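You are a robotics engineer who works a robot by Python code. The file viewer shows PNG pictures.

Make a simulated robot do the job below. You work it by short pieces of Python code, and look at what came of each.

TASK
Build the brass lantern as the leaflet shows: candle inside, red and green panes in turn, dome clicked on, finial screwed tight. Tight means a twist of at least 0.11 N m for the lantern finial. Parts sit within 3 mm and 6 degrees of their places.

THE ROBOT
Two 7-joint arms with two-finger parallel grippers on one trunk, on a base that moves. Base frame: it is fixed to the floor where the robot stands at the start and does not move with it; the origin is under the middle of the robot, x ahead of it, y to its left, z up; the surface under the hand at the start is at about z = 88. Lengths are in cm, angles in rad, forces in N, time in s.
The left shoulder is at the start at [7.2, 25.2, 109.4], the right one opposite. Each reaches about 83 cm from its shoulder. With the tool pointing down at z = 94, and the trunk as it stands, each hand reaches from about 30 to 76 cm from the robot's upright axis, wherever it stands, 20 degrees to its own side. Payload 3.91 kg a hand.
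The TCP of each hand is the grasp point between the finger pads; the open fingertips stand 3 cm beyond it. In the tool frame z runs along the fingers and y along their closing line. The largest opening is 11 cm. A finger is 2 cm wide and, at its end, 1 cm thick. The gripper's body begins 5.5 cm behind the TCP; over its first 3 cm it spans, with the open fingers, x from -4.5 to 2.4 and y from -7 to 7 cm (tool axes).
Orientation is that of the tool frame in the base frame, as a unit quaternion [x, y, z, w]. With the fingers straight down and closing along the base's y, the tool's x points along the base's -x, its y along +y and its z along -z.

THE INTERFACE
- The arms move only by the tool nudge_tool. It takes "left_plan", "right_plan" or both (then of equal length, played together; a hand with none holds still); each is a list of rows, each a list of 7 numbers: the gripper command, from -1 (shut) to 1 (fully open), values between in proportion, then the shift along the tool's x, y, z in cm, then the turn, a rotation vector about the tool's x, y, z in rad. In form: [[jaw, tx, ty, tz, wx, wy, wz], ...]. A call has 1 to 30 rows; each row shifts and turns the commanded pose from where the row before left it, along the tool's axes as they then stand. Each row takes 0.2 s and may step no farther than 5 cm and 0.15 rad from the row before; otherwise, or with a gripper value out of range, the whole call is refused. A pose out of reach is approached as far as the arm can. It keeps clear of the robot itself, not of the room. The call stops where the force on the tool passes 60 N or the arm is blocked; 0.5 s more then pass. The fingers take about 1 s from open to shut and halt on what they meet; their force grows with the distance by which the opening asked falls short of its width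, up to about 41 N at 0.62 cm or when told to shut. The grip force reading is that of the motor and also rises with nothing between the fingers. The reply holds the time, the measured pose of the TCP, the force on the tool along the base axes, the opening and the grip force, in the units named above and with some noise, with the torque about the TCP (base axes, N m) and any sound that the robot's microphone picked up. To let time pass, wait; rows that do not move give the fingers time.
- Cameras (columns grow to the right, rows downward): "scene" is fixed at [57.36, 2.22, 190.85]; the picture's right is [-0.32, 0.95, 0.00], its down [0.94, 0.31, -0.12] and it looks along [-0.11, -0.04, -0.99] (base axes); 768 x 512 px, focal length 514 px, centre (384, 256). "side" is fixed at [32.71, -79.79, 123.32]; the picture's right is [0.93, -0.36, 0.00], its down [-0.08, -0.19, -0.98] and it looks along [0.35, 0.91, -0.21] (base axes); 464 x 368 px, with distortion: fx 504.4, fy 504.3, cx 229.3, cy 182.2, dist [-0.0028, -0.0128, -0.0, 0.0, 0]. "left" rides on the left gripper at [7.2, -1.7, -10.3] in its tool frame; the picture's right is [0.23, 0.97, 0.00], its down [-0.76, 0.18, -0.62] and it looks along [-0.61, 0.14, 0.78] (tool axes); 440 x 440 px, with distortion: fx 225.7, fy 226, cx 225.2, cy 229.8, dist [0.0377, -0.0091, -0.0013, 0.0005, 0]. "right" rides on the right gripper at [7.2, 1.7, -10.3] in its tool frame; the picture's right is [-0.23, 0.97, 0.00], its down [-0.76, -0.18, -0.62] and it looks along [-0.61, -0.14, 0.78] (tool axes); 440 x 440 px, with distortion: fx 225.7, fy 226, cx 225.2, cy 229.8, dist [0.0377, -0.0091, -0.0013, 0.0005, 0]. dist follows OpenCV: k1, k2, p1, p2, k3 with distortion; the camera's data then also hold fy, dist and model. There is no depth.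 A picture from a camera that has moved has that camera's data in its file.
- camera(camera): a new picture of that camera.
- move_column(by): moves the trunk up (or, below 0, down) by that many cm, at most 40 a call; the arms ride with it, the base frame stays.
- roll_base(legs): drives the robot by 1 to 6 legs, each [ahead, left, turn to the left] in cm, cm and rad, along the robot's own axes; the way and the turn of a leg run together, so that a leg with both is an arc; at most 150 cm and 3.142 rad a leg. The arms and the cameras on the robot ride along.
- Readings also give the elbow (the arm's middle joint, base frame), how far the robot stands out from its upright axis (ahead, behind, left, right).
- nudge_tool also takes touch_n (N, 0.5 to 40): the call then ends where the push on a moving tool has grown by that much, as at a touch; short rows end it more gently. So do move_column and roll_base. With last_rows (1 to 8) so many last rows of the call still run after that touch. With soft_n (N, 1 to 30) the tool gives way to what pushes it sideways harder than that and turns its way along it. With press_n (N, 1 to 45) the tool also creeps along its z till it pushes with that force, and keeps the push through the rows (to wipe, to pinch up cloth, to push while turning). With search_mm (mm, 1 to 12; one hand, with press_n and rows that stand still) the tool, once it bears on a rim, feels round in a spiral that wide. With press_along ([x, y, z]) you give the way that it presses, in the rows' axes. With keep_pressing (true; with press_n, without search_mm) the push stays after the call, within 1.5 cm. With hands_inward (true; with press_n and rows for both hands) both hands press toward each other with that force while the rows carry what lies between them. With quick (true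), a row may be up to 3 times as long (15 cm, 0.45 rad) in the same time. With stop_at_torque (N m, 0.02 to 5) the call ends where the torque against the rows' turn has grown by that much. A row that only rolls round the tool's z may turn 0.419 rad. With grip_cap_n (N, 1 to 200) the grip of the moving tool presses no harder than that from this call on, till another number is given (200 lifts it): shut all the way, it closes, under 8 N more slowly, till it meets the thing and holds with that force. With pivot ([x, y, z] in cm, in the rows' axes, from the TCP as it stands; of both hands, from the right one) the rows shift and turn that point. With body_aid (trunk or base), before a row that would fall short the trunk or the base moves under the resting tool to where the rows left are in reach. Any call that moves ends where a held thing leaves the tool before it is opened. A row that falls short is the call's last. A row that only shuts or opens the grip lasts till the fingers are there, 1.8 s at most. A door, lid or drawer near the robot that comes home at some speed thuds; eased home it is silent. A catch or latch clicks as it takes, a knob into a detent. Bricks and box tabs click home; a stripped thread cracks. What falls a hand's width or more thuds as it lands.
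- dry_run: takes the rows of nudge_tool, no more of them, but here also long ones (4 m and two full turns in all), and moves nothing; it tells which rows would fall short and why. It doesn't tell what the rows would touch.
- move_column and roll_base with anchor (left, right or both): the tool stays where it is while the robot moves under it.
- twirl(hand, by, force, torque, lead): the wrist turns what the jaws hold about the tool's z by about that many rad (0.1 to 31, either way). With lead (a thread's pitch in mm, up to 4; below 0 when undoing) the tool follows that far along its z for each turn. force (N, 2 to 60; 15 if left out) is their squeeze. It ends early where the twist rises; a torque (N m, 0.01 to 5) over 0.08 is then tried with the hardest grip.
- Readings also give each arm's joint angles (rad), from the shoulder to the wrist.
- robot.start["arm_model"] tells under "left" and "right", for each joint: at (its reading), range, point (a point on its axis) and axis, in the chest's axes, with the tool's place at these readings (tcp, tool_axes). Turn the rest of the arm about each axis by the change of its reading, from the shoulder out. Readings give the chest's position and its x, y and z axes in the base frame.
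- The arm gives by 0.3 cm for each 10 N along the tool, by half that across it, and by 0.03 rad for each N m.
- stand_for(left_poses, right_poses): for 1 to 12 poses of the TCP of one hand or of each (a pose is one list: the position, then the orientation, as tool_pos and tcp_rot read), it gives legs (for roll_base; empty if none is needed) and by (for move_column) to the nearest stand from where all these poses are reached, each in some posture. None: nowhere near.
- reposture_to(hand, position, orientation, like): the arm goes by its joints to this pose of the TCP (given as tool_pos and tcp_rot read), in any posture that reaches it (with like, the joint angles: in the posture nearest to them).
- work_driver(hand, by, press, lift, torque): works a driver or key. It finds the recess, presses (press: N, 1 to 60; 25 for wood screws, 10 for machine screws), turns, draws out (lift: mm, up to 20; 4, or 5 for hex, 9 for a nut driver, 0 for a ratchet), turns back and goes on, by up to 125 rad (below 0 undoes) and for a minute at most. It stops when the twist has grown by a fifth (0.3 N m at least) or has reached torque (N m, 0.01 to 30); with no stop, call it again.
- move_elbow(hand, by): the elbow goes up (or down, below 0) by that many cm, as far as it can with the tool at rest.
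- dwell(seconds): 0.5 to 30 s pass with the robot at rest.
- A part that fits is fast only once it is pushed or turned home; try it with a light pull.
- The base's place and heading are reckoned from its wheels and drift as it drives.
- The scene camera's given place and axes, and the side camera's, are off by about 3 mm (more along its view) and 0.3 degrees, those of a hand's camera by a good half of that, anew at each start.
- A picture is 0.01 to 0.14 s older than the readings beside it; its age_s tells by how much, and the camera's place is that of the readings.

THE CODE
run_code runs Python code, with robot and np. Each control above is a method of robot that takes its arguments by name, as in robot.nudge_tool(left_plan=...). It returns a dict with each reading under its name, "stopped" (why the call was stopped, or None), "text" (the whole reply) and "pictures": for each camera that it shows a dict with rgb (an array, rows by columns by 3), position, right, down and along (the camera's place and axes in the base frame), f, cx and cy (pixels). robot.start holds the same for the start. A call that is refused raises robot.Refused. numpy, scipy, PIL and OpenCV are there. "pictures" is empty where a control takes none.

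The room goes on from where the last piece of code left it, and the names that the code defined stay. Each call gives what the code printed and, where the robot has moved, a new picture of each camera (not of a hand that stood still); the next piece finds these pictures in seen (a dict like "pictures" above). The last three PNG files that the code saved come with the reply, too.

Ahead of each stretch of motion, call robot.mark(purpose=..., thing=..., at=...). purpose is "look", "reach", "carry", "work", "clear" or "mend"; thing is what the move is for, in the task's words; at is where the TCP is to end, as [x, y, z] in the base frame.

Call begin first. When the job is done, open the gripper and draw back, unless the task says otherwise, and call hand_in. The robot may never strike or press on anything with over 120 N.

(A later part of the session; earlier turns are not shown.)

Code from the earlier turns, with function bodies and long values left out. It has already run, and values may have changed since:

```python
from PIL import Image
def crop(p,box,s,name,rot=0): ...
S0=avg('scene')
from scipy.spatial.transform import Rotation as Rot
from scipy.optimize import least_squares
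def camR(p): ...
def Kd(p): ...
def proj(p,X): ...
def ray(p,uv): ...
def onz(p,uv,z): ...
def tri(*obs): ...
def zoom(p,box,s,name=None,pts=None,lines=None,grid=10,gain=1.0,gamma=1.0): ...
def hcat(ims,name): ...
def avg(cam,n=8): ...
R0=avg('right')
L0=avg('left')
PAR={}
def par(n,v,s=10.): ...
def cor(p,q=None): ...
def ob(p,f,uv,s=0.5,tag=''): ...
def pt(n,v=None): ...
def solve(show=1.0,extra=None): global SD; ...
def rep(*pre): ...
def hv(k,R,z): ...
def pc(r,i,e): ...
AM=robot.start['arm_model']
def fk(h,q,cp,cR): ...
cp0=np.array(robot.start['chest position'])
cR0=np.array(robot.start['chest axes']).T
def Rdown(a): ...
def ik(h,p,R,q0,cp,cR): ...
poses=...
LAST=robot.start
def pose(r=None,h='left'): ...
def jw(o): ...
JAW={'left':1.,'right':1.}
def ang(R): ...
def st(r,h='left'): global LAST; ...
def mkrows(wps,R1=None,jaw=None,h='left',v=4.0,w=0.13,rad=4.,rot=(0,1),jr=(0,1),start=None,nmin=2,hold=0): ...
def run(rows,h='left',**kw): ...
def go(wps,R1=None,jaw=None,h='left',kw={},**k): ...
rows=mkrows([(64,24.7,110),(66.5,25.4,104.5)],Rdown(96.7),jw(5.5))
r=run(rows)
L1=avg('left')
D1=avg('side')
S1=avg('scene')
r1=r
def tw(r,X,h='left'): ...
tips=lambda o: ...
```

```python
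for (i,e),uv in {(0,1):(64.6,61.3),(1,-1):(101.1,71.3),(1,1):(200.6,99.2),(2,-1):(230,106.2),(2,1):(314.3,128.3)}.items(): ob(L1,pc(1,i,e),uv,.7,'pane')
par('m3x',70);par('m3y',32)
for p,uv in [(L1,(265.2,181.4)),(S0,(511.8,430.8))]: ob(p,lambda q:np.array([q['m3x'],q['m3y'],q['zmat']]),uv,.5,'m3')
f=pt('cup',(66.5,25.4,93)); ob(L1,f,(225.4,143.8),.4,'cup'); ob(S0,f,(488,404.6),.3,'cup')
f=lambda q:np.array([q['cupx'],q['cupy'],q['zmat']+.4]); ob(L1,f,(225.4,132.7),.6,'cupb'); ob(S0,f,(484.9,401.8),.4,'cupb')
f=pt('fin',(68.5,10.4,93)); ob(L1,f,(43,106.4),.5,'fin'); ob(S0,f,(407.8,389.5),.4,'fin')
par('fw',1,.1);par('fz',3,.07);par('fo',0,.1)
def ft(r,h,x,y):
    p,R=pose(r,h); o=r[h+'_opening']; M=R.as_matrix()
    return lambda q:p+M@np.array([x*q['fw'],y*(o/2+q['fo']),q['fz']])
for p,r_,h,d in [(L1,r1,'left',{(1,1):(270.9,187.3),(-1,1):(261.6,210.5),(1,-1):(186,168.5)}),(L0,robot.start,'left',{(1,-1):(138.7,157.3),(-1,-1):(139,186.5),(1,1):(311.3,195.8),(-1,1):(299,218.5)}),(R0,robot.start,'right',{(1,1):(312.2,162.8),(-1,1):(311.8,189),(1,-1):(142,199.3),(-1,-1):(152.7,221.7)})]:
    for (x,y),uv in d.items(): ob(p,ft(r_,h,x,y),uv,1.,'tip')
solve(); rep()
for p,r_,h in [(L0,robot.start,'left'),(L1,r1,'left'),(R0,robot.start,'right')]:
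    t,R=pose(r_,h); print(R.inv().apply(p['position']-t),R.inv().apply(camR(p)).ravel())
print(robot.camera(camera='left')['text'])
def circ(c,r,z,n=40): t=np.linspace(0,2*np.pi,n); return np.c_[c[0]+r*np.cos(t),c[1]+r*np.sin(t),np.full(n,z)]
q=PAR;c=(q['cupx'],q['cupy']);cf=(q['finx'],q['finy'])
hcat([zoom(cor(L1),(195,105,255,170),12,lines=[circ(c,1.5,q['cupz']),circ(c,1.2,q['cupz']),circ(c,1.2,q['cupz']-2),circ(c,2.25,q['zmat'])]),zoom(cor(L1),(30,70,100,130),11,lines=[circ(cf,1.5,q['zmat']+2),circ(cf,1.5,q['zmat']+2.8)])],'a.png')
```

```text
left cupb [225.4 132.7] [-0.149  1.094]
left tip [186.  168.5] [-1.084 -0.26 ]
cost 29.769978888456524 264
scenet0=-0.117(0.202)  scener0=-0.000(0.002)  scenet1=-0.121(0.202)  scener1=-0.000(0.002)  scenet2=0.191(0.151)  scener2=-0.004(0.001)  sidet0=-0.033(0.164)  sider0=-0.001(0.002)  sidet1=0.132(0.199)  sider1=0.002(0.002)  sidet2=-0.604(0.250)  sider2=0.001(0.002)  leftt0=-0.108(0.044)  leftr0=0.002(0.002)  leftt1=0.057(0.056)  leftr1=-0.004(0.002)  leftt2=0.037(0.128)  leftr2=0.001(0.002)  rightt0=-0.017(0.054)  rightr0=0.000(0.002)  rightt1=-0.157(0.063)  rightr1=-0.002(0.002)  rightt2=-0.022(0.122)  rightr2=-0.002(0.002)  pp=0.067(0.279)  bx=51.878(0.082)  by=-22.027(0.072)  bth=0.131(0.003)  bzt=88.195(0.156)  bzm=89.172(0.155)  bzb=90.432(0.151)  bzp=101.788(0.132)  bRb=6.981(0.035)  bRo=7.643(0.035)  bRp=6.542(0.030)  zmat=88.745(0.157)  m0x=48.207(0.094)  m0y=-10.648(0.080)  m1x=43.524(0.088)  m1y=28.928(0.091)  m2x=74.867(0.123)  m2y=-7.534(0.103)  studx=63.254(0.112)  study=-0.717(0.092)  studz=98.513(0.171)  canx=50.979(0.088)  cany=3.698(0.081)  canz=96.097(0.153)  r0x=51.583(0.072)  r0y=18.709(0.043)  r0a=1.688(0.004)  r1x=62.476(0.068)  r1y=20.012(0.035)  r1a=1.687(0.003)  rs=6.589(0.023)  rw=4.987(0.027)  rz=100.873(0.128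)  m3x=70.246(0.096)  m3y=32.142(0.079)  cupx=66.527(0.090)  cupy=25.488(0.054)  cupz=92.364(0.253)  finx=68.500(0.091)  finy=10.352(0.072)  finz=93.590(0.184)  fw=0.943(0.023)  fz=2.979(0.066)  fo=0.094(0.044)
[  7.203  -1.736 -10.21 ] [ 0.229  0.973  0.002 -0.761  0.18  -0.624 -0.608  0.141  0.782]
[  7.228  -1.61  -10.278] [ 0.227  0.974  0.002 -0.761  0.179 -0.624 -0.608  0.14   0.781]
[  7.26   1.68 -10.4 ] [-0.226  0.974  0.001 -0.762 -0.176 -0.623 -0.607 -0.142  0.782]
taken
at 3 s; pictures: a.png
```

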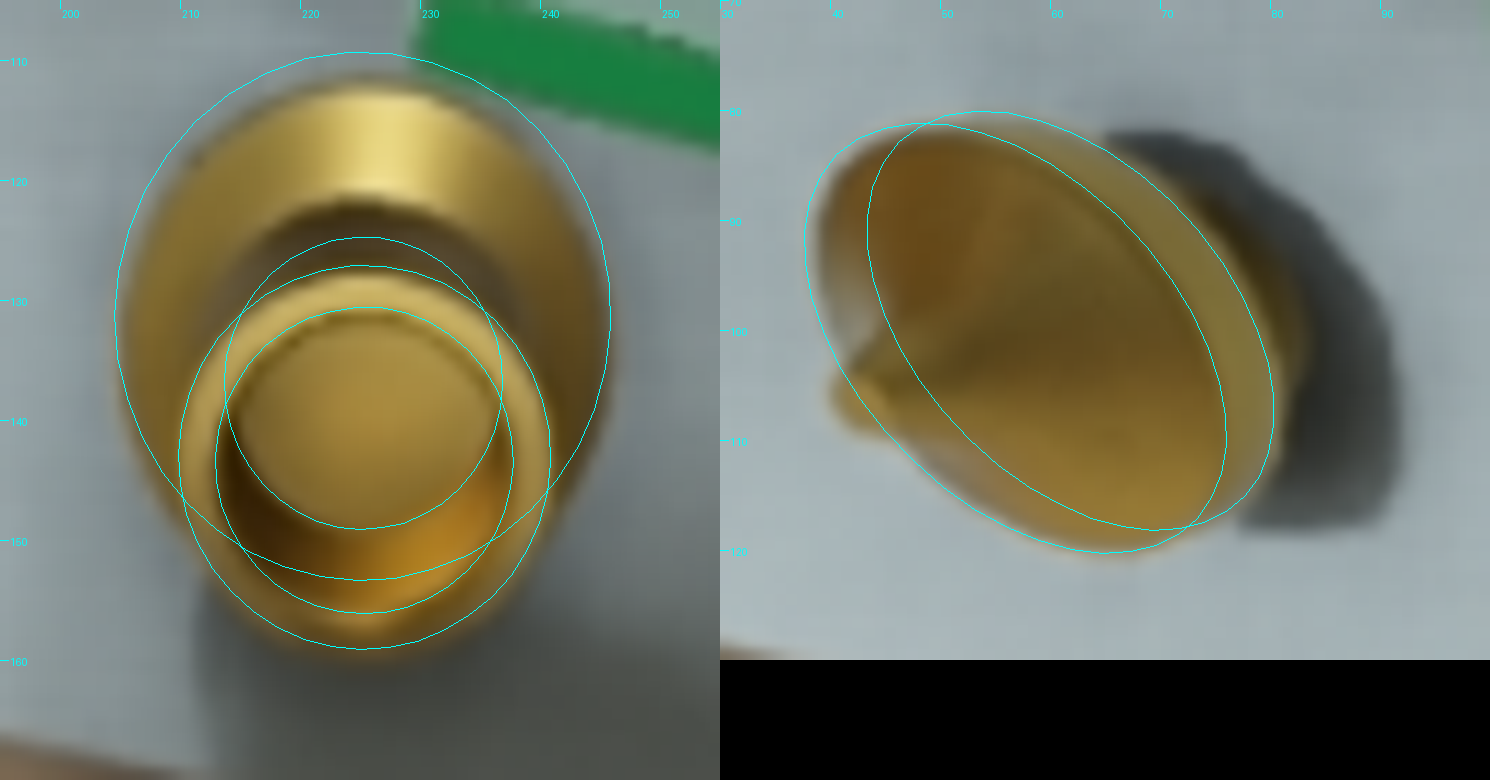

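```python
CAL=[]
def addcal(r,h='left'):
    p=r['pictures'].get(h)
    if p is not None and h=='left':
        t,R=pose(r,h); CAL.append((R.inv().apply(p['position']-t),R.inv()*Rot.from_matrix(camR(p).T)))
addcal(robot.start); addcal(r1); print(len(CAL),r1['pictures'].keys())
def run(rows,h='left',**kw):
    r=robot.nudge_tool(**{h+'_plan':rows},**kw); JAW[h]=rows[-1][0]; st(r,h)
    if h not in r['pictures']: r['pictures'][h]=robot.camera(camera=h)['pictures'][h]
    addcal(r,h); return r
def tp(p):
    R=Rot.from_matrix(camR(p).T)*Rot.concatenate([c[1] for c in CAL]).mean().inv()
    return p['position']-R.apply(np.mean([c[0] for c in CAL]+[np.array([7.22,-1.68,-10.3])],0)),R
print(tp(L1)[0],ang(tp(L1)[1]))
r2=go([(66.55,25.5,94.75)],Rdown(96.7),jw(4.4),v=2.5,start=tp(L1))
L2=avg('left'); print(tp(L2)[0],ang(tp(L2)[1]))
zoom(cor(L2),(170,140,290,250),10,'a.png',lines=[circ(c,1.5,q['cupz']),circ(c,1.2,q['cupz']),circ(c,1.2,q['cupz']-2),circ(c,2.25,q['zmat'])])
```

```text
1 dict_keys([])
[ 66.584  25.538 104.457] (np.float64(96.31738912338913), array([0.02 , 0.208]))
t 4.4 stop None p [66.57 25.2  95.34] a 96.88 lean [ 0.39 -0.78] F [-0.1, 2.5, 10.2] T [-0.24, -0.06, 0.02] open 4.4 grip 0.1 q [2.204, 0.466, -1.623, 0.962, -1.482, 1.609, -2.525]
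  > left joints allow a turn about the tool's z of: [0.349, -5.585]
[66.515 25.247 95.336] (np.float64(96.84190241646846), array([ 0.355, -0.752]))
at 4 s; pictures: scene, left, side, a.png
```

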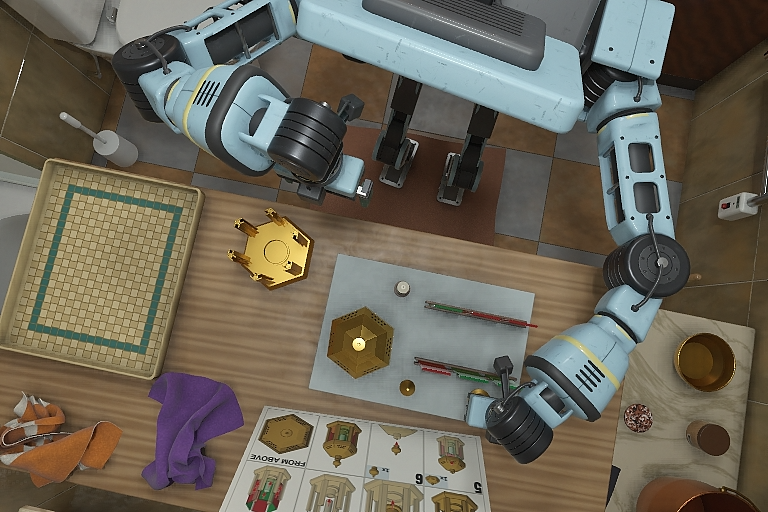

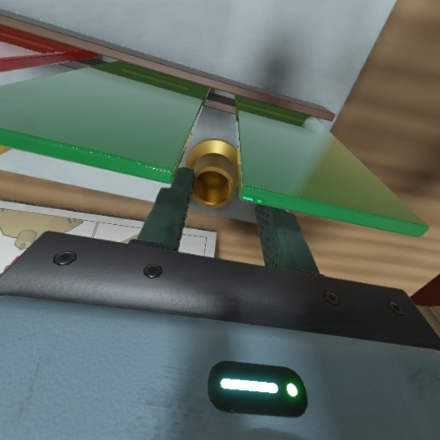

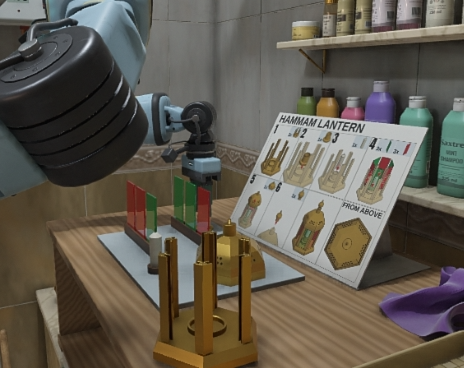

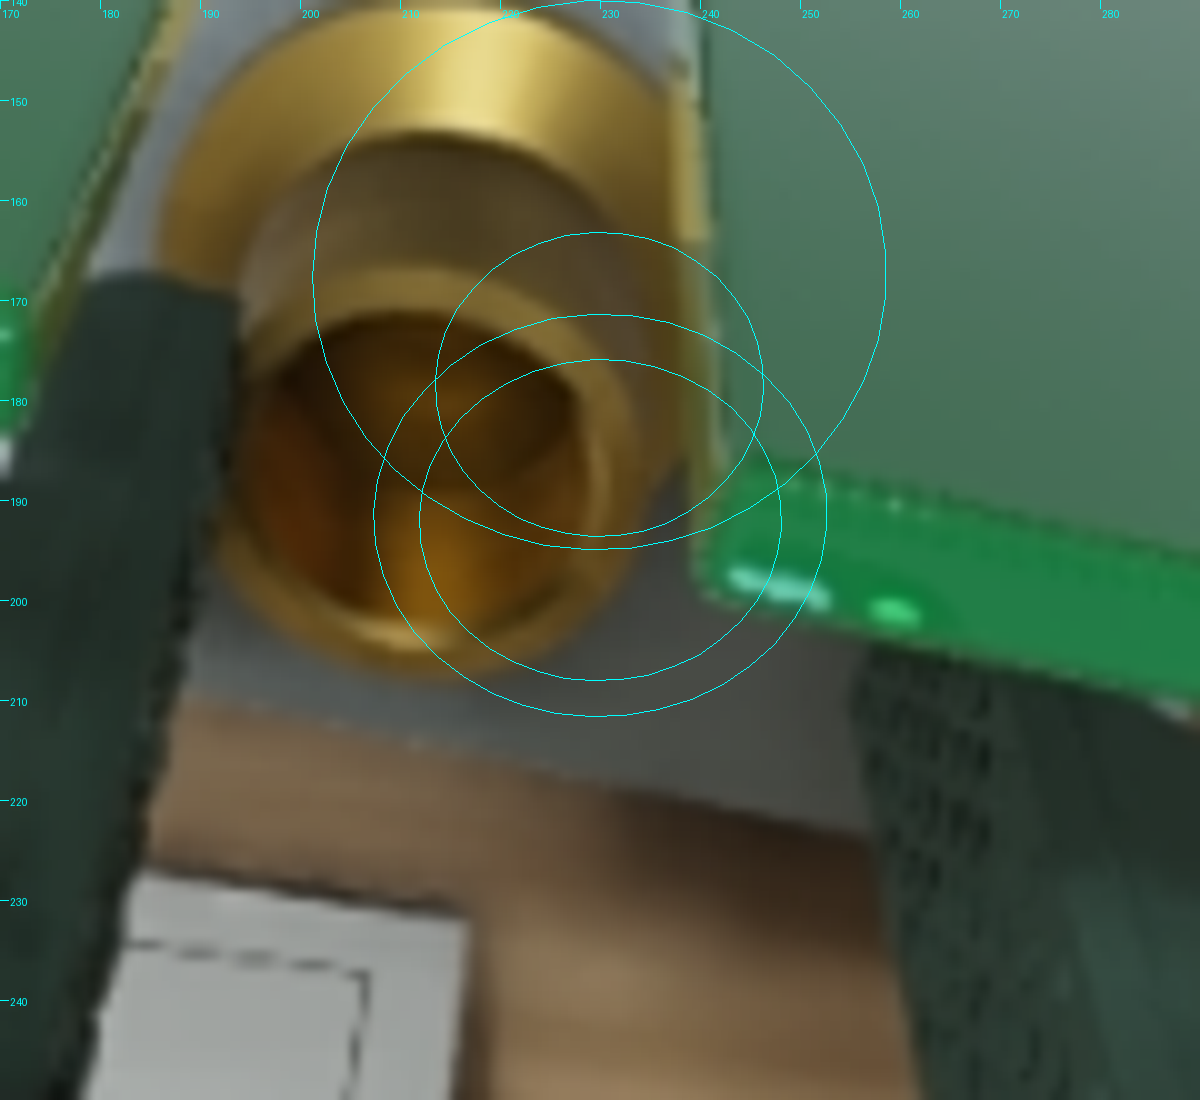

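```python
print(r1['text']);print(r2['text'])
S2=avg('scene');D2=avg('side');R2=avg('right')
lc=onz(cor(L1),(217.1,186.4),88.3); print(lc,proj(cor(L2),lc))
zoom(cor(L2),(0,0,440,300),3,'a.png',pts=[pc(1,i,e)(PAR) for i in range(3) for e in (-1,1)]+[lc],grid=50)
Image.fromarray(np.dstack([S1['rgb'].mean(2),S2['rgb'].mean(2),S2['rgb'].mean(2)]).astype(np.uint8)).resize((1536,1024)).save('b.png')
zoom(cor(R2),(100,100,400,300),4,'c.png',pts=[hv(k,'bRb','bzb')(PAR) for k in range(6)]+[hv(k,'bRp','bzp')(PAR) for k in range(6)]+[pt('can')(PAR),pt('stud')(PAR)],grid=50)
```

```text
t: 2.7
left_tool_pos: [66.6, 25.46, 104.43]
left_tcp_rot: [-0.056, 0.998, 0.002, 0.0]
left_contact_force: [0.0, 0.2, 0.8]
left_wrist_torque: [0.02, 0.0, 0.0]
left_opening: 5.38
left_grip_force: 0.1
left_joint angles: [2.347, 0.4, -1.614, 0.827, -1.44, 1.765, -2.594]
left_elbow: [38.11, 35.2, 116.95]
right_tool_pos: [41.35, -12.22, 116.2]
right_tcp_rot: [0.0, 1.0, 0.0, 0.0]
right_contact_force: [-0.4, 0.1, -0.2]
right_wrist_torque: [-0.02, -0.02, -0.01]
right_opening: 11.0
right_grip_force: 0.1
right_joint angles: [2.454, 0.508, -1.194, 1.787, -1.107, 2.011, -1.696]
right_elbow: [35.24, -38.89, 121.16]
left joints allow a turn about the tool's z of: [0.349, -5.585]
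trunk travel left (down, up): [-35.8, 15.6]
robot x, y, heading: [0.22, -0.0, 0.004]
stands out: [71.5, 30.4, 41.9, 46.2]
chest position: [5.42, -0.02, 110.3]
chest axes: [[0.8641, 0.0, -0.5033], [0.0, 1.0, 0.0], [0.5033, 0.0, 0.8641]]
t: 4.4
left_tool_pos: [66.57, 25.2, 95.34]
left_tcp_rot: [-0.06, 0.998, -0.007, 0.003]
left_contact_force: [-0.1, 2.5, 10.2]
left_wrist_torque: [-0.24, -0.06, 0.02]
left_opening: 4.4
left_grip_force: 0.1
left_joint angles: [2.204, 0.466, -1.623, 0.962, -1.482, 1.609, -2.525]
left_elbow: [37.9, 37.41, 112.33]
right_tool_pos: [41.35, -12.3, 116.26]
right_tcp_rot: [0.0, 1.0, 0.0, 0.001]
right_contact_force: [0.3, -0.2, 0.1]
right_wrist_torque: [0.05, -0.03, -0.01]
right_opening: 11.0
right_grip_force: 0.1
right_joint angles: [2.454, 0.51, -1.194, 1.789, -1.107, 2.009, -1.696]
right_elbow: [35.24, -38.89, 121.16]
left joints allow a turn about the tool's z of: [0.349, -5.585]
trunk travel left (down, up): [-35.8, 15.6]
robot x, y, heading: [0.22, -0.0, 0.004]
stands out: [71.5, 30.5, 44.2, 46.2]
chest position: [5.4, 0.08, 110.46]
chest axes: [[0.8646, 0.0001, -0.5025], [-0.0001, 1.0, 0.0001], [0.5025, 0.0, 0.8646]]
[73.189 26.762 88.3  ] [[217.762 232.057]]
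at 4 s; pictures: a.png, b.png, c.png
```

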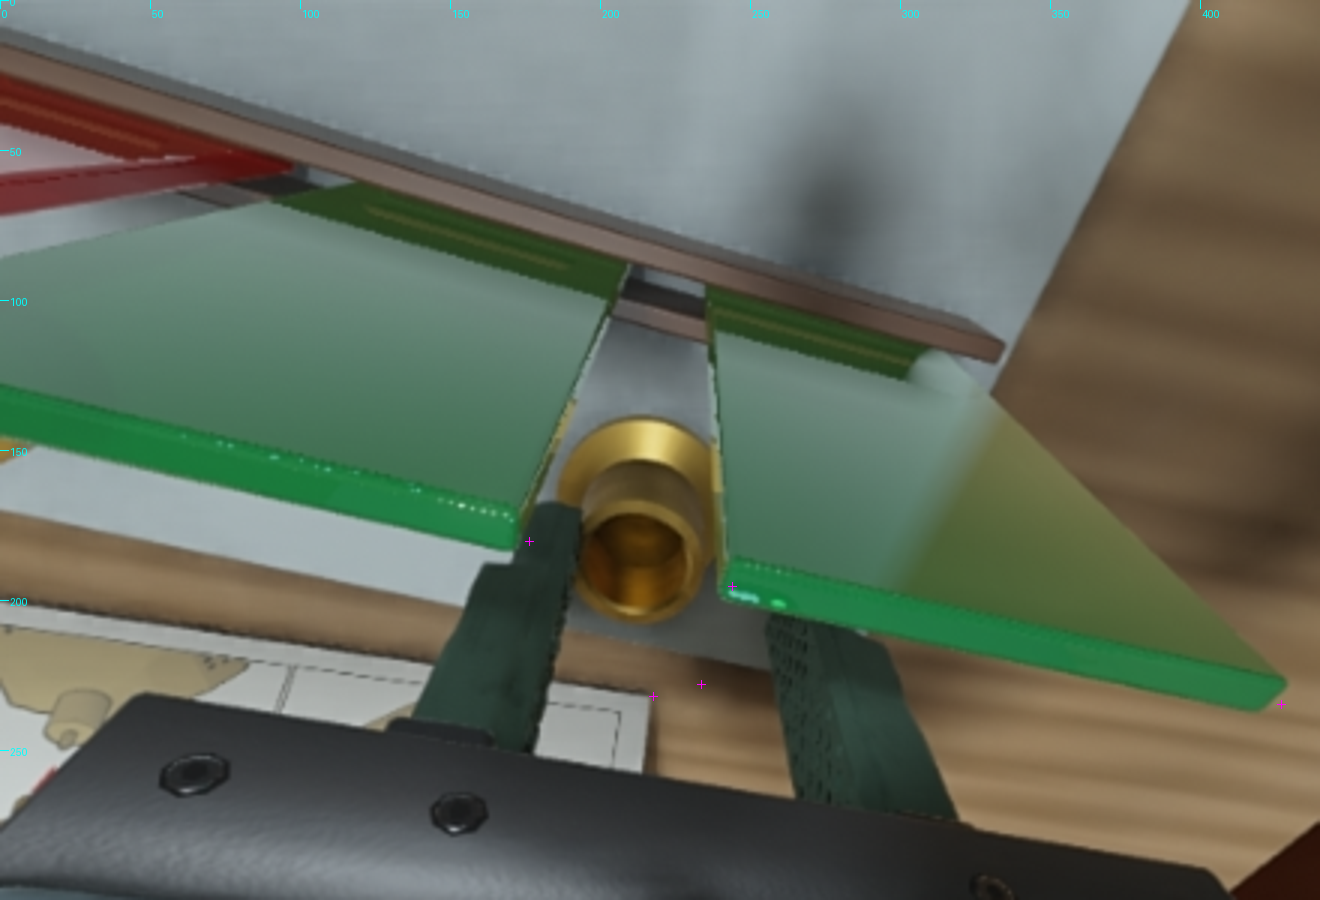

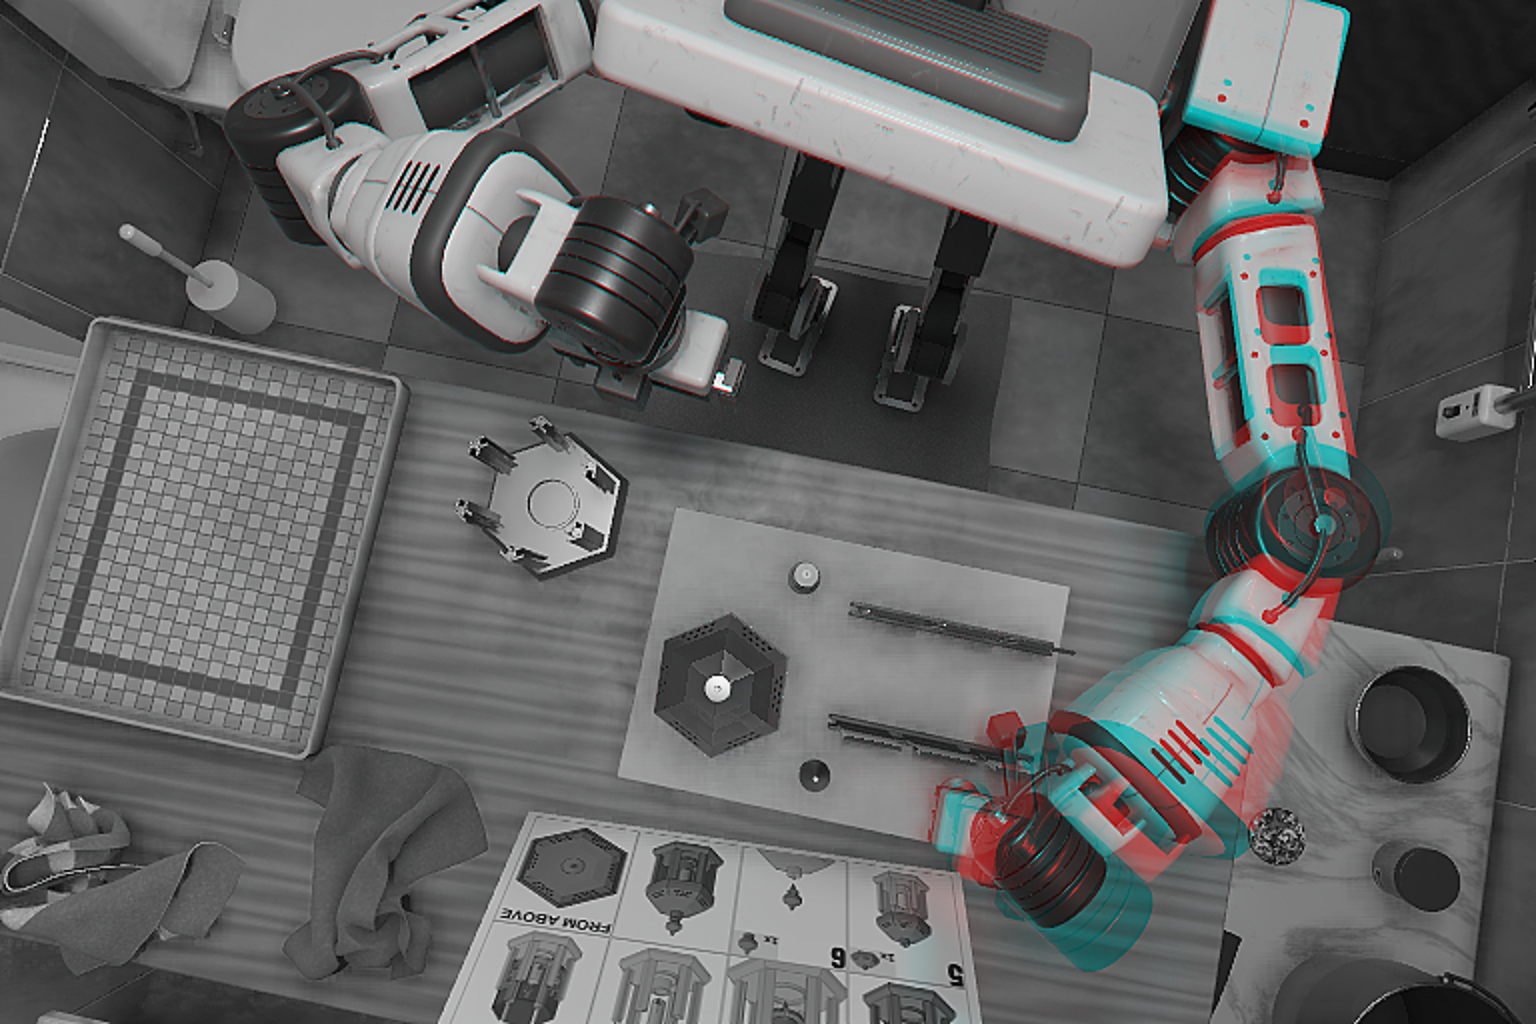

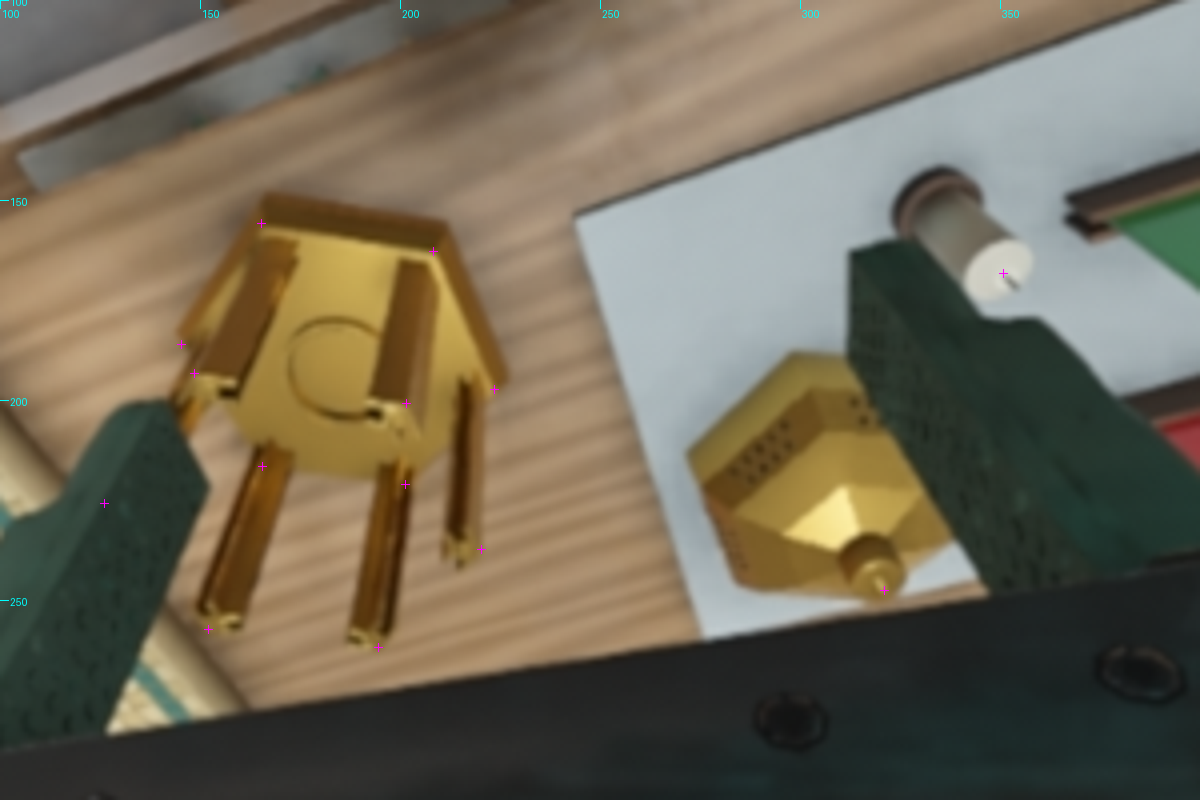

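```python
robot.mark(purpose='mend',thing='candle cup',at=[66.5,25.3,96.0])
j=JAW['left']
r3=run([[j,0,0,-.25,0,0,0]]*3+[[jw(5.6),0,0,-.25,0,0,0]]+[[jw(5.6),0,0,0,0,0,0]])
L3=avg('left'); print(tp(L3)[0],ang(tp(L3)[1]))
zoom(cor(L3),(160,125,280,235),10,'a.png',lines=[circ(c,1.5,q['cupz']),circ(c,1.2,q['cupz']),circ(c,1.2,q['cupz']-2),circ(c,2.25,q['zmat'])])
```

```text
t 5.5 stop None p [66.54 25.29 95.79] a 96.77 lean [ 0.12 -0.11] F [-0.4, -0.4, -1.0] T [-0.04, 0.03, 0.02] open 5.59 grip 0.1 q [2.213, 0.459, -1.627, 0.956, -1.482, 1.627, -2.525]
  > left joints allow a turn about the tool's z of: [0.349, -5.585]
[66.554 25.188 95.925] (np.float64(96.81768385261714), array([-0.023, -0.138]))
at 6 s; pictures: scene, left, side, a.png
```

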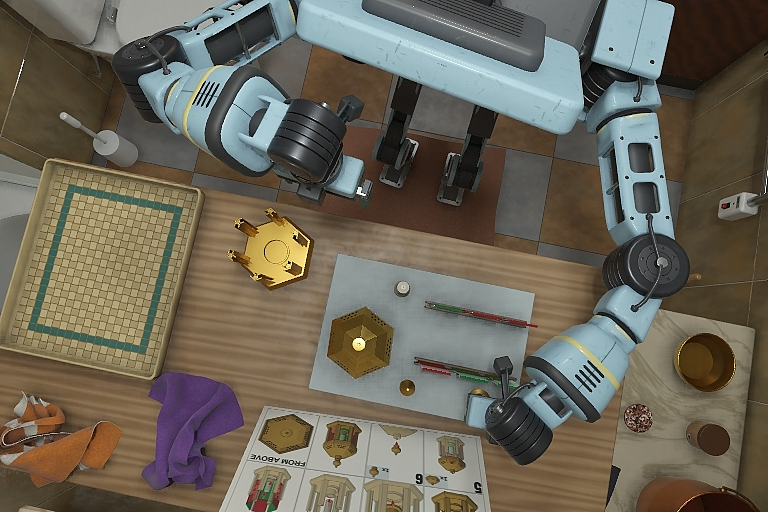

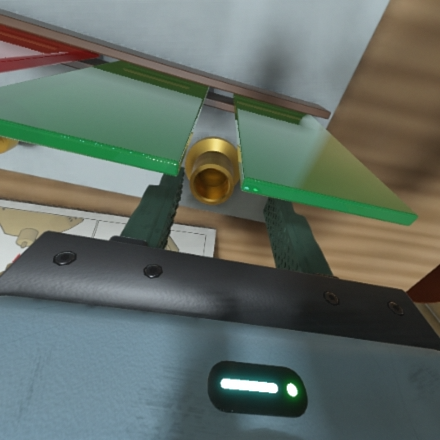

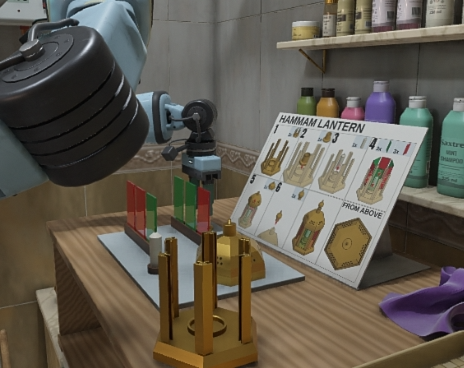

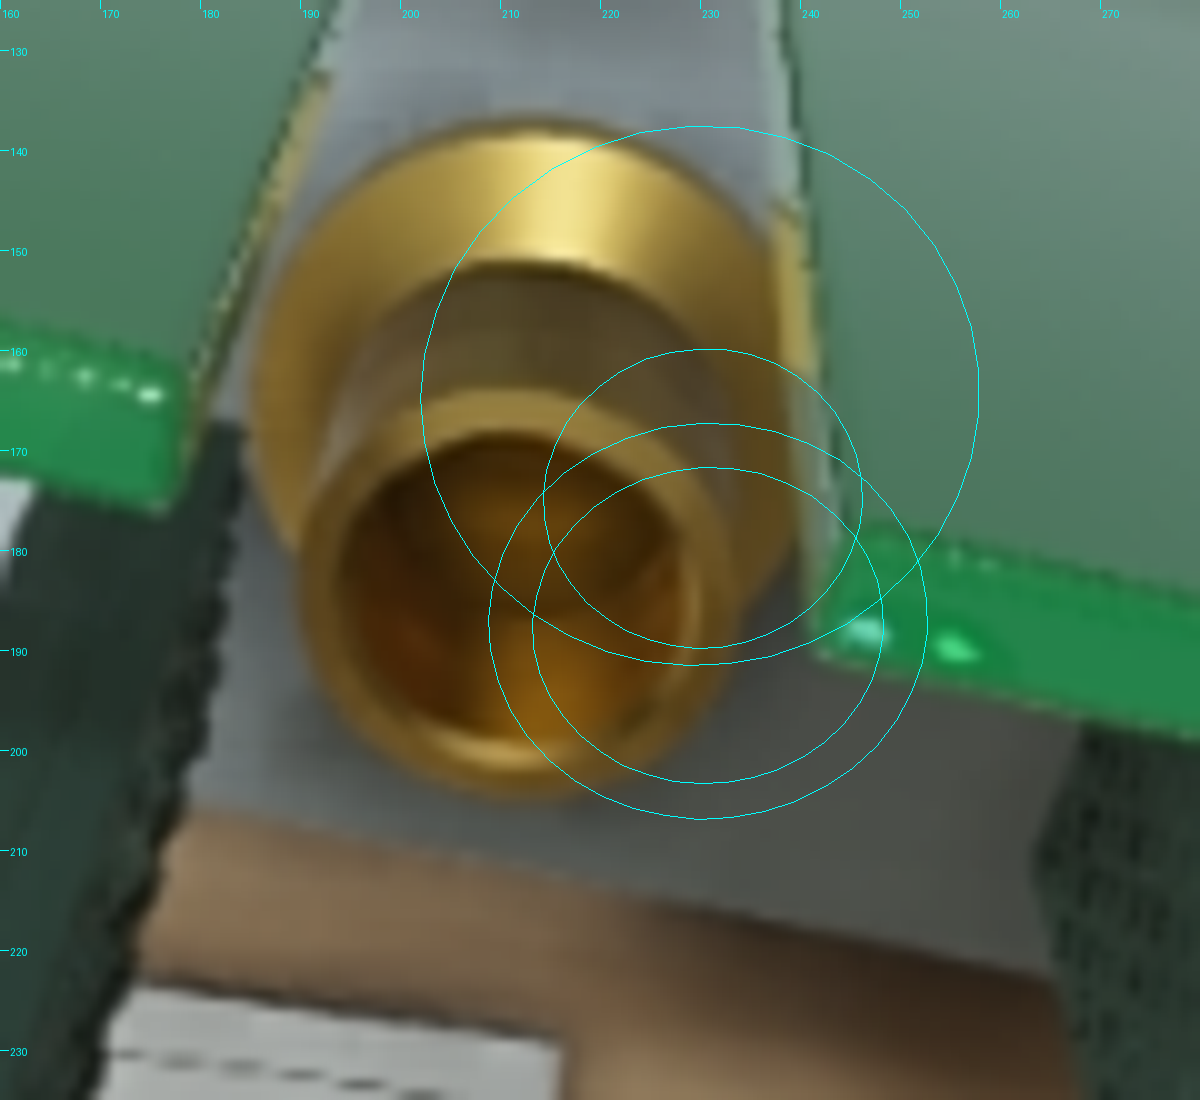

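```python
c=onz(cor(L3),(211.5,184.4),92.36); print(c, onz(cor(L3),(212.8,163.5),89.1))
robot.mark(purpose='reach',thing='candle cup',at=[c[0],c[1],94.7])
r4=go([(c[0],c[1]+.15,95.6),(c[0],c[1],94.68)],Rdown(96.7),v=.4,start=tp(L3),hold=1)
L4=avg('left'); print(tp(L4)[0],ang(tp(L4)[1]),r4['chest position'])
zoom(cor(L4),(160,125,280,235),10,'a.png',lines=[circ(c,1.5,q['cupz']),circ(c,1.2,q['cupz']),circ(c,2.25,q['zmat'])])
```

```text
[66.706 24.158 92.36 ] [66.607 24.07  89.1  ]
t 7.1 stop None p [66.69 24.26 94.47] a 96.77 lean [ 0.12 -0.11] F [0.1, -0.9, 0.3] T [-0.02, 0.01, -0.01] open 5.59 grip 0.1 q [2.192, 0.442, -1.628, 0.955, -1.489, 1.606, -2.51]
  > left joints allow a turn about the tool's z of: [0.349, -5.585]
[66.66  24.236 94.434] (np.float64(96.87293771741871), array([ 0.101, -0.037])) [5.4, 0.01, 110.32]
at 7 s; pictures: scene, left, side, a.png
```

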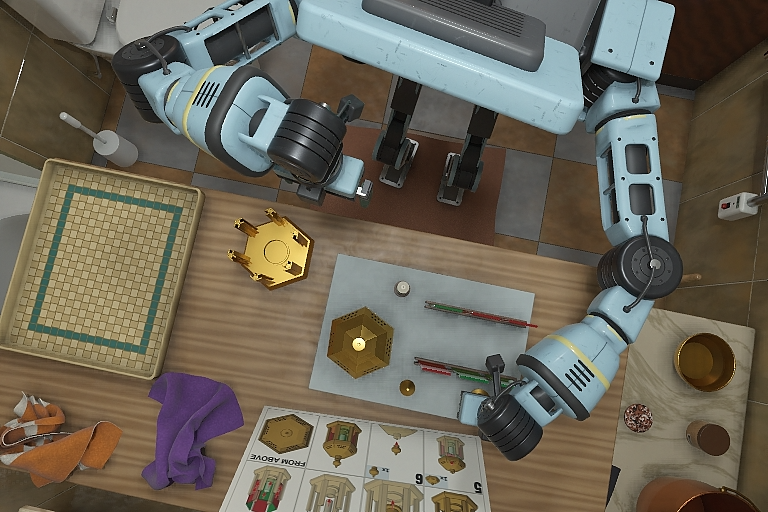

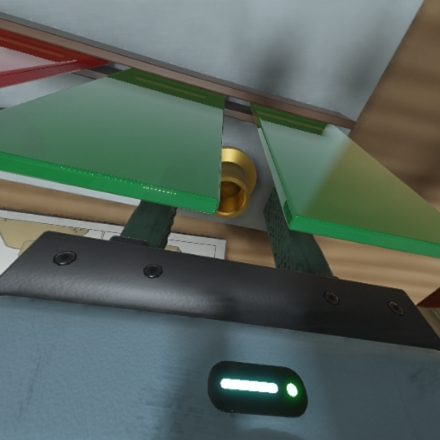

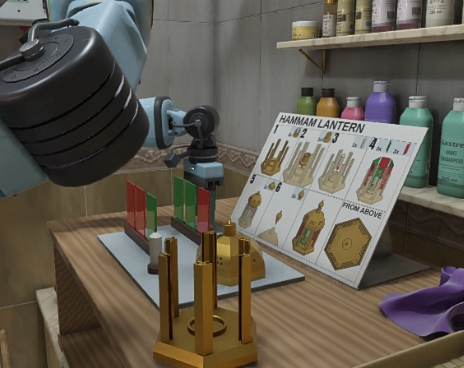

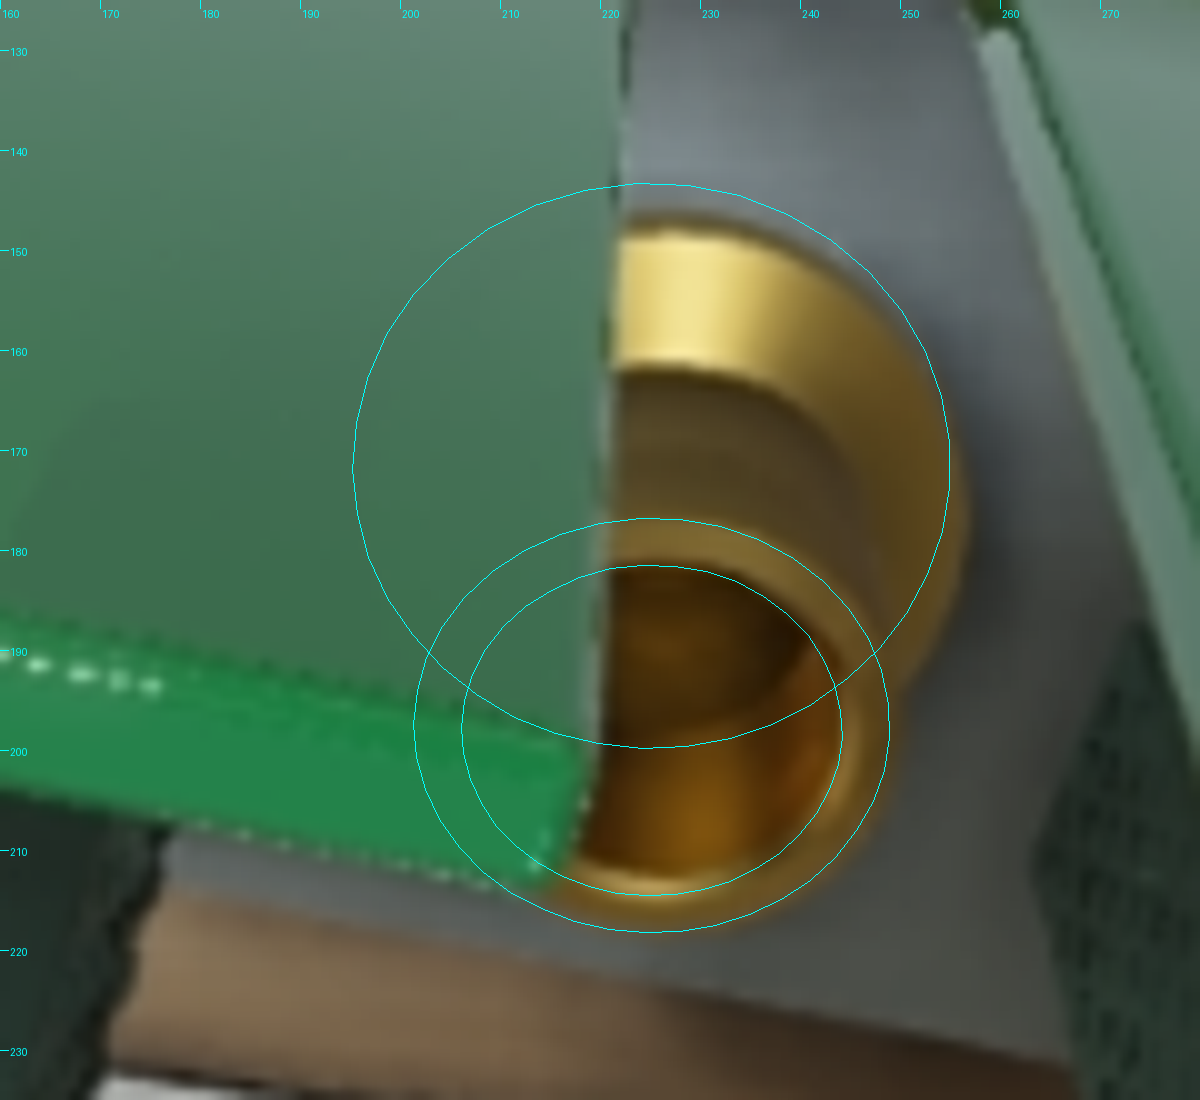

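```python
r5=run([[jw(4.6),0,0,-.22,0,0,0],[-1,0,0,0,0,0,0],[-1,0,0,0,0,0,0]],grip_cap_n=20)
L5=avg('left'); print(tp(L5)[0],ang(tp(L5)[1]))
if 2.6<r5['left_opening']<3.2:
    robot.mark(purpose='carry',thing='candle cup',at=[51.9,-22,96.4])
    p=tp(L5)[0]
    r6=go([p+[0,0,5.5]],v=.9,start=tp(L5))
    L6=avg('left'); print(tp(L6)[0],ang(tp(L6)[1]),r6['chest position'])
```

```text
t 8.8 stop None p [66.67 24.35 94.8 ] a 96.77 lean [ 0.12 -0.11] F [0.3, -0.2, 0.0] T [-0.01, 0.03, 0.03] open 2.95 grip 19.9 q [2.197, 0.442, -1.627, 0.953, -1.489, 1.609, -2.51]
  > left joints allow a turn about the tool's z of: [0.349, -5.585]
[66.713 24.316 94.785] (np.float64(96.82103704072242), array([0.058, 0.036]))
t 10.7 stop None p [ 66.65  24.25 100.41] a 96.88 lean [ 0.12 -0.11] F [-0.5, 0.3, -0.8] T [0.0, 0.01, -0.02] open 2.95 grip 19.9 q [2.286, 0.415, -1.637, 0.895, -1.44, 1.688, -2.538]
  > left joints allow a turn about the tool's z of: [0.349, -5.585]
[ 66.725  24.35  100.283] (np.float64(96.78223996122215), array([ 0.031, -0.139])) [5.41, 0.01, 110.49]
at 11 s; pictures: scene, left, side
```

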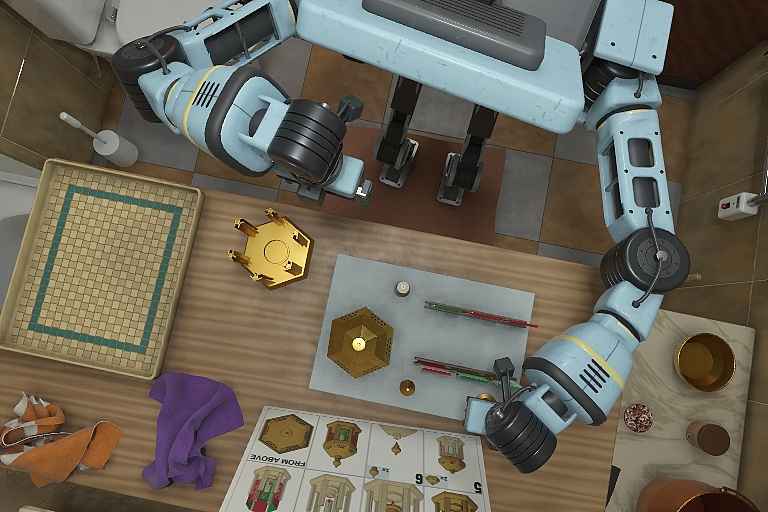

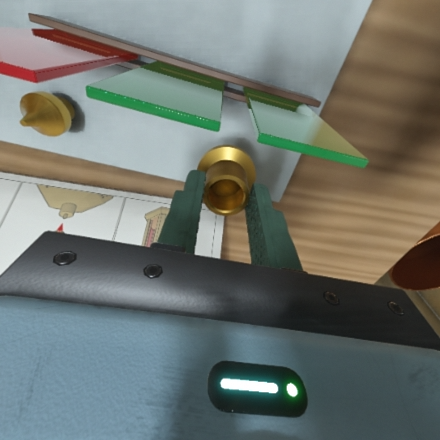

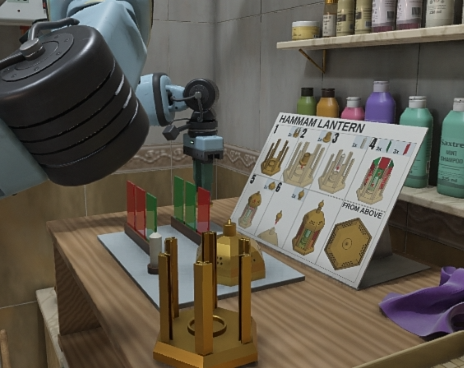

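```python
r7=robot.move_column(by=10); st(r7); print(r7['text'])
```

```text
t 12.6 stop None p [ 66.68  24.33 109.84] a 96.77 lean [ 0.01 -0.11] F [0.6, 0.0, -0.2] T [0.01, 0.02, -0.01] open 2.95 grip 19.1 q [2.039, 0.271, -1.524, 0.592, -1.566, 1.719, -2.697]
t: 12.6
left_tool_pos: [66.68, 24.33, 109.84]
left_tcp_rot: [-0.059, 0.998, -0.001, 0.0]
left_contact_force: [0.6, 0.0, -0.2]
left_wrist_torque: [0.01, 0.02, -0.01]
left_opening: 2.95
left_grip_force: 19.1
left_joint angles: [2.039, 0.271, -1.524, 0.592, -1.566, 1.719, -2.697]
left_elbow: [36.82, 31.28, 124.38]
right_tool_pos: [41.53, -12.31, 125.91]
right_tcp_rot: [0.0, 1.0, 0.0, -0.001]
right_contact_force: [0.5, 0.1, -0.1]
right_wrist_torque: [0.0, 0.02, 0.0]
right_opening: 11.0
right_grip_force: 0.0
right_joint angles: [2.243, 0.494, -1.223, 1.71, -1.173, 2.007, -1.782]
right_elbow: [32.89, -38.38, 130.99]
trunk travel left (down, up): [-45.8, 5.6]
robot x, y, heading: [0.22, -0.0, 0.004]
stands out: [71.5, 28.0, 37.5, 45.8]
chest position: [2.52, -0.12, 120.84]
chest axes: [[0.9429, 0.0, -0.3332], [0.0, 1.0, 0.0], [0.3332, 0.0, 0.9429]]
at 13 s; pictures: scene, right, left, side
```

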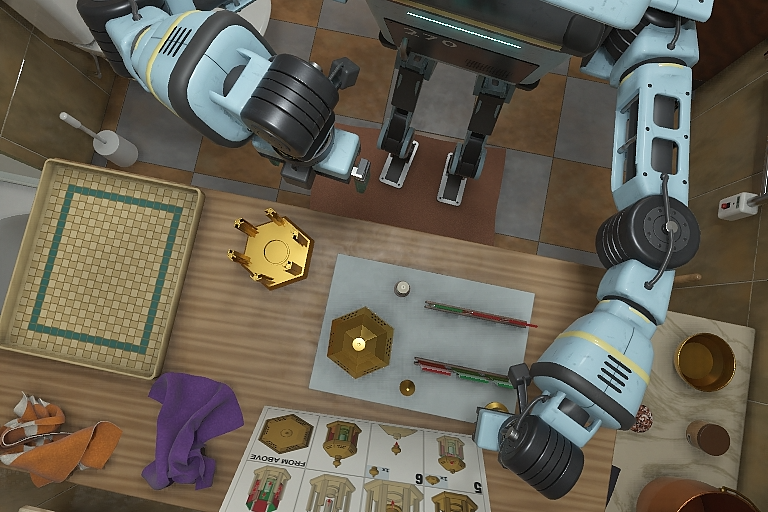

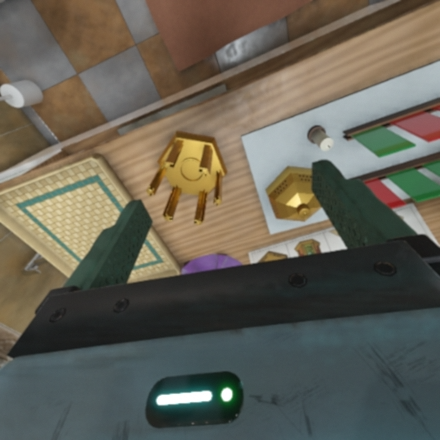

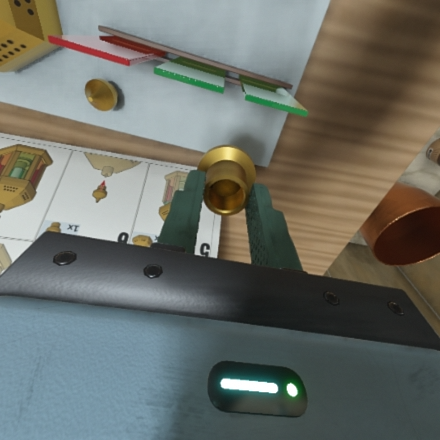

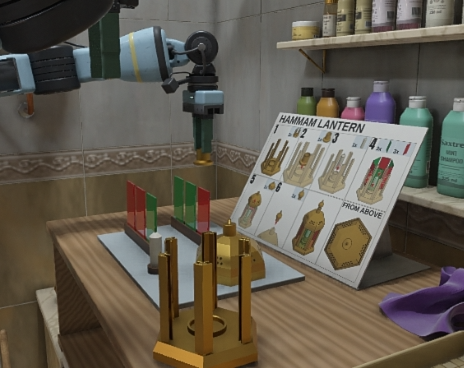

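```python
L7=avg('left');R7=avg('right');D7=avg('side');S7=avg('scene')
cp0=np.array(r7['chest position']); cR0=np.array(r7['chest axes']).T
poses=[('cupin',(52,-22,96.5),97),('can',(51,3.7,97),97),('p0',(52.3,12.2,101),187),('p0up',(52.3,12.2,115),187),('p2up',(50.8,25.2,115),187),('p5',(61.7,26.5,115),187),('fin',(68.5,10.4,93),97),('finup',(52,-22,117),97),('dome',(63.3,-.7,98),97)]
for k in range(6):
    a=37.5+60*k; poses.append((f's{k}',(51.9+5.2*np.cos(np.radians(a)),-22+5.2*np.sin(np.radians(a)),116),[217.5,97.5,157.5][k%3]))
for (bx,by,bt,dz) in [(-1,-11,-.56,0)]:
    Rz=Rot.from_euler('z',bt).as_matrix(); cp=Rz@cp0+[bx,by,dz]; cR=Rz@cR0; print(bx,by,bt,dz)
    for n,p,a in poses:
        q_,e,m,el=ik('left',np.array(p),Rdown(a),robot.start['left_joint angles'],cp,cR); print(n,a,q_.round(2),round(e,2),round(m,2),el.round(0))
t,R=tp(L7)
def tc(p,r,z,x=0,y=0): t,R=tp(p); return t+R.apply(circ((x,y),r,z))
hcat([zoom(cor(L7),(185,135,270,225),9,lines=[tc(L7,1.5,2.42),tc(L7,2.25,6.0),tc(L7,2.25,5.5)]),zoom(cor(D7),(180,125,225,175),14,lines=[tc(L7,1.5,2.42),tc(L7,2.25,6.0)],gamma=.7)],'a.png')
```

```text
-1 -11 -0.56 0
cupin 97 [ 1.92  0.66 -1.73  1.69 -1.58  1.42 -1.43] 0.0 0.58 [ 49.   8. 120.]
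can 97 [ 1.55  1.45 -1.33  2.16 -1.67  1.5  -1.75] 0.0 0.35 [ 39.  32. 118.]
p0 187 [ 0.49  1.94 -0.42  2.12 -1.37  1.17 -0.48] 0.0 0.39 [ 34.  34. 131.]
p0up 187 [ 0.63  2.09 -0.21  2.03 -1.08  1.45 -0.6 ] 0.0 0.48 [ 30.  34. 136.]
p2up 187 [ 1.08  2.19 -0.73  1.94 -1.12  1.5  -0.96] 0.0 0.38 [ 22.  37. 135.]
p5 187 [ 0.52  2.1  -0.39  1.49 -1.04  1.45 -1.16] 0.0 0.47 [ 32.  33. 136.]
fin 97 [ 1.66  1.26 -1.48  1.38 -1.62  1.41 -2.33] 0.0 0.6 [ 43.  27. 117.]
finup 97 [ 2.35  0.62 -1.73  1.58 -1.21  1.66 -1.51] 0.0 0.34 [ 47.   8. 132.]
dome 97 [ 1.86  1.16 -1.59  1.64 -1.6   1.5  -1.98] 0.0 0.51 [ 45.  24. 119.]
s0 217.5 [ 2.33  0.69 -1.75  1.53 -1.25  1.67  0.47] 0.0 0.33 [ 48.  11. 131.]
s1 97.5 [ 2.35  0.78 -1.71  1.76 -1.24  1.68 -1.48] 0.0 0.33 [ 47.  13. 131.]
s2 157.5 [ 2.35  0.69 -1.7   1.81 -1.2   1.65 -0.29] 0.0 0.36 [ 47.  11. 132.]
s3 217.5 [ 2.34  0.54 -1.72  1.64 -1.2   1.62  0.72] 0.0 0.38 [ 47.   6. 132.]
s4 97.5 [ 2.32  0.46 -1.75  1.4  -1.22  1.64 -1.53] 0.0 0.37 [ 47.   3. 132.]
s5 157.5 [ 2.31  0.53 -1.77  1.35 -1.24  1.66 -0.61] 0.0 0.35 [ 47.   5. 131.]
at 13 s; pictures: a.png
```

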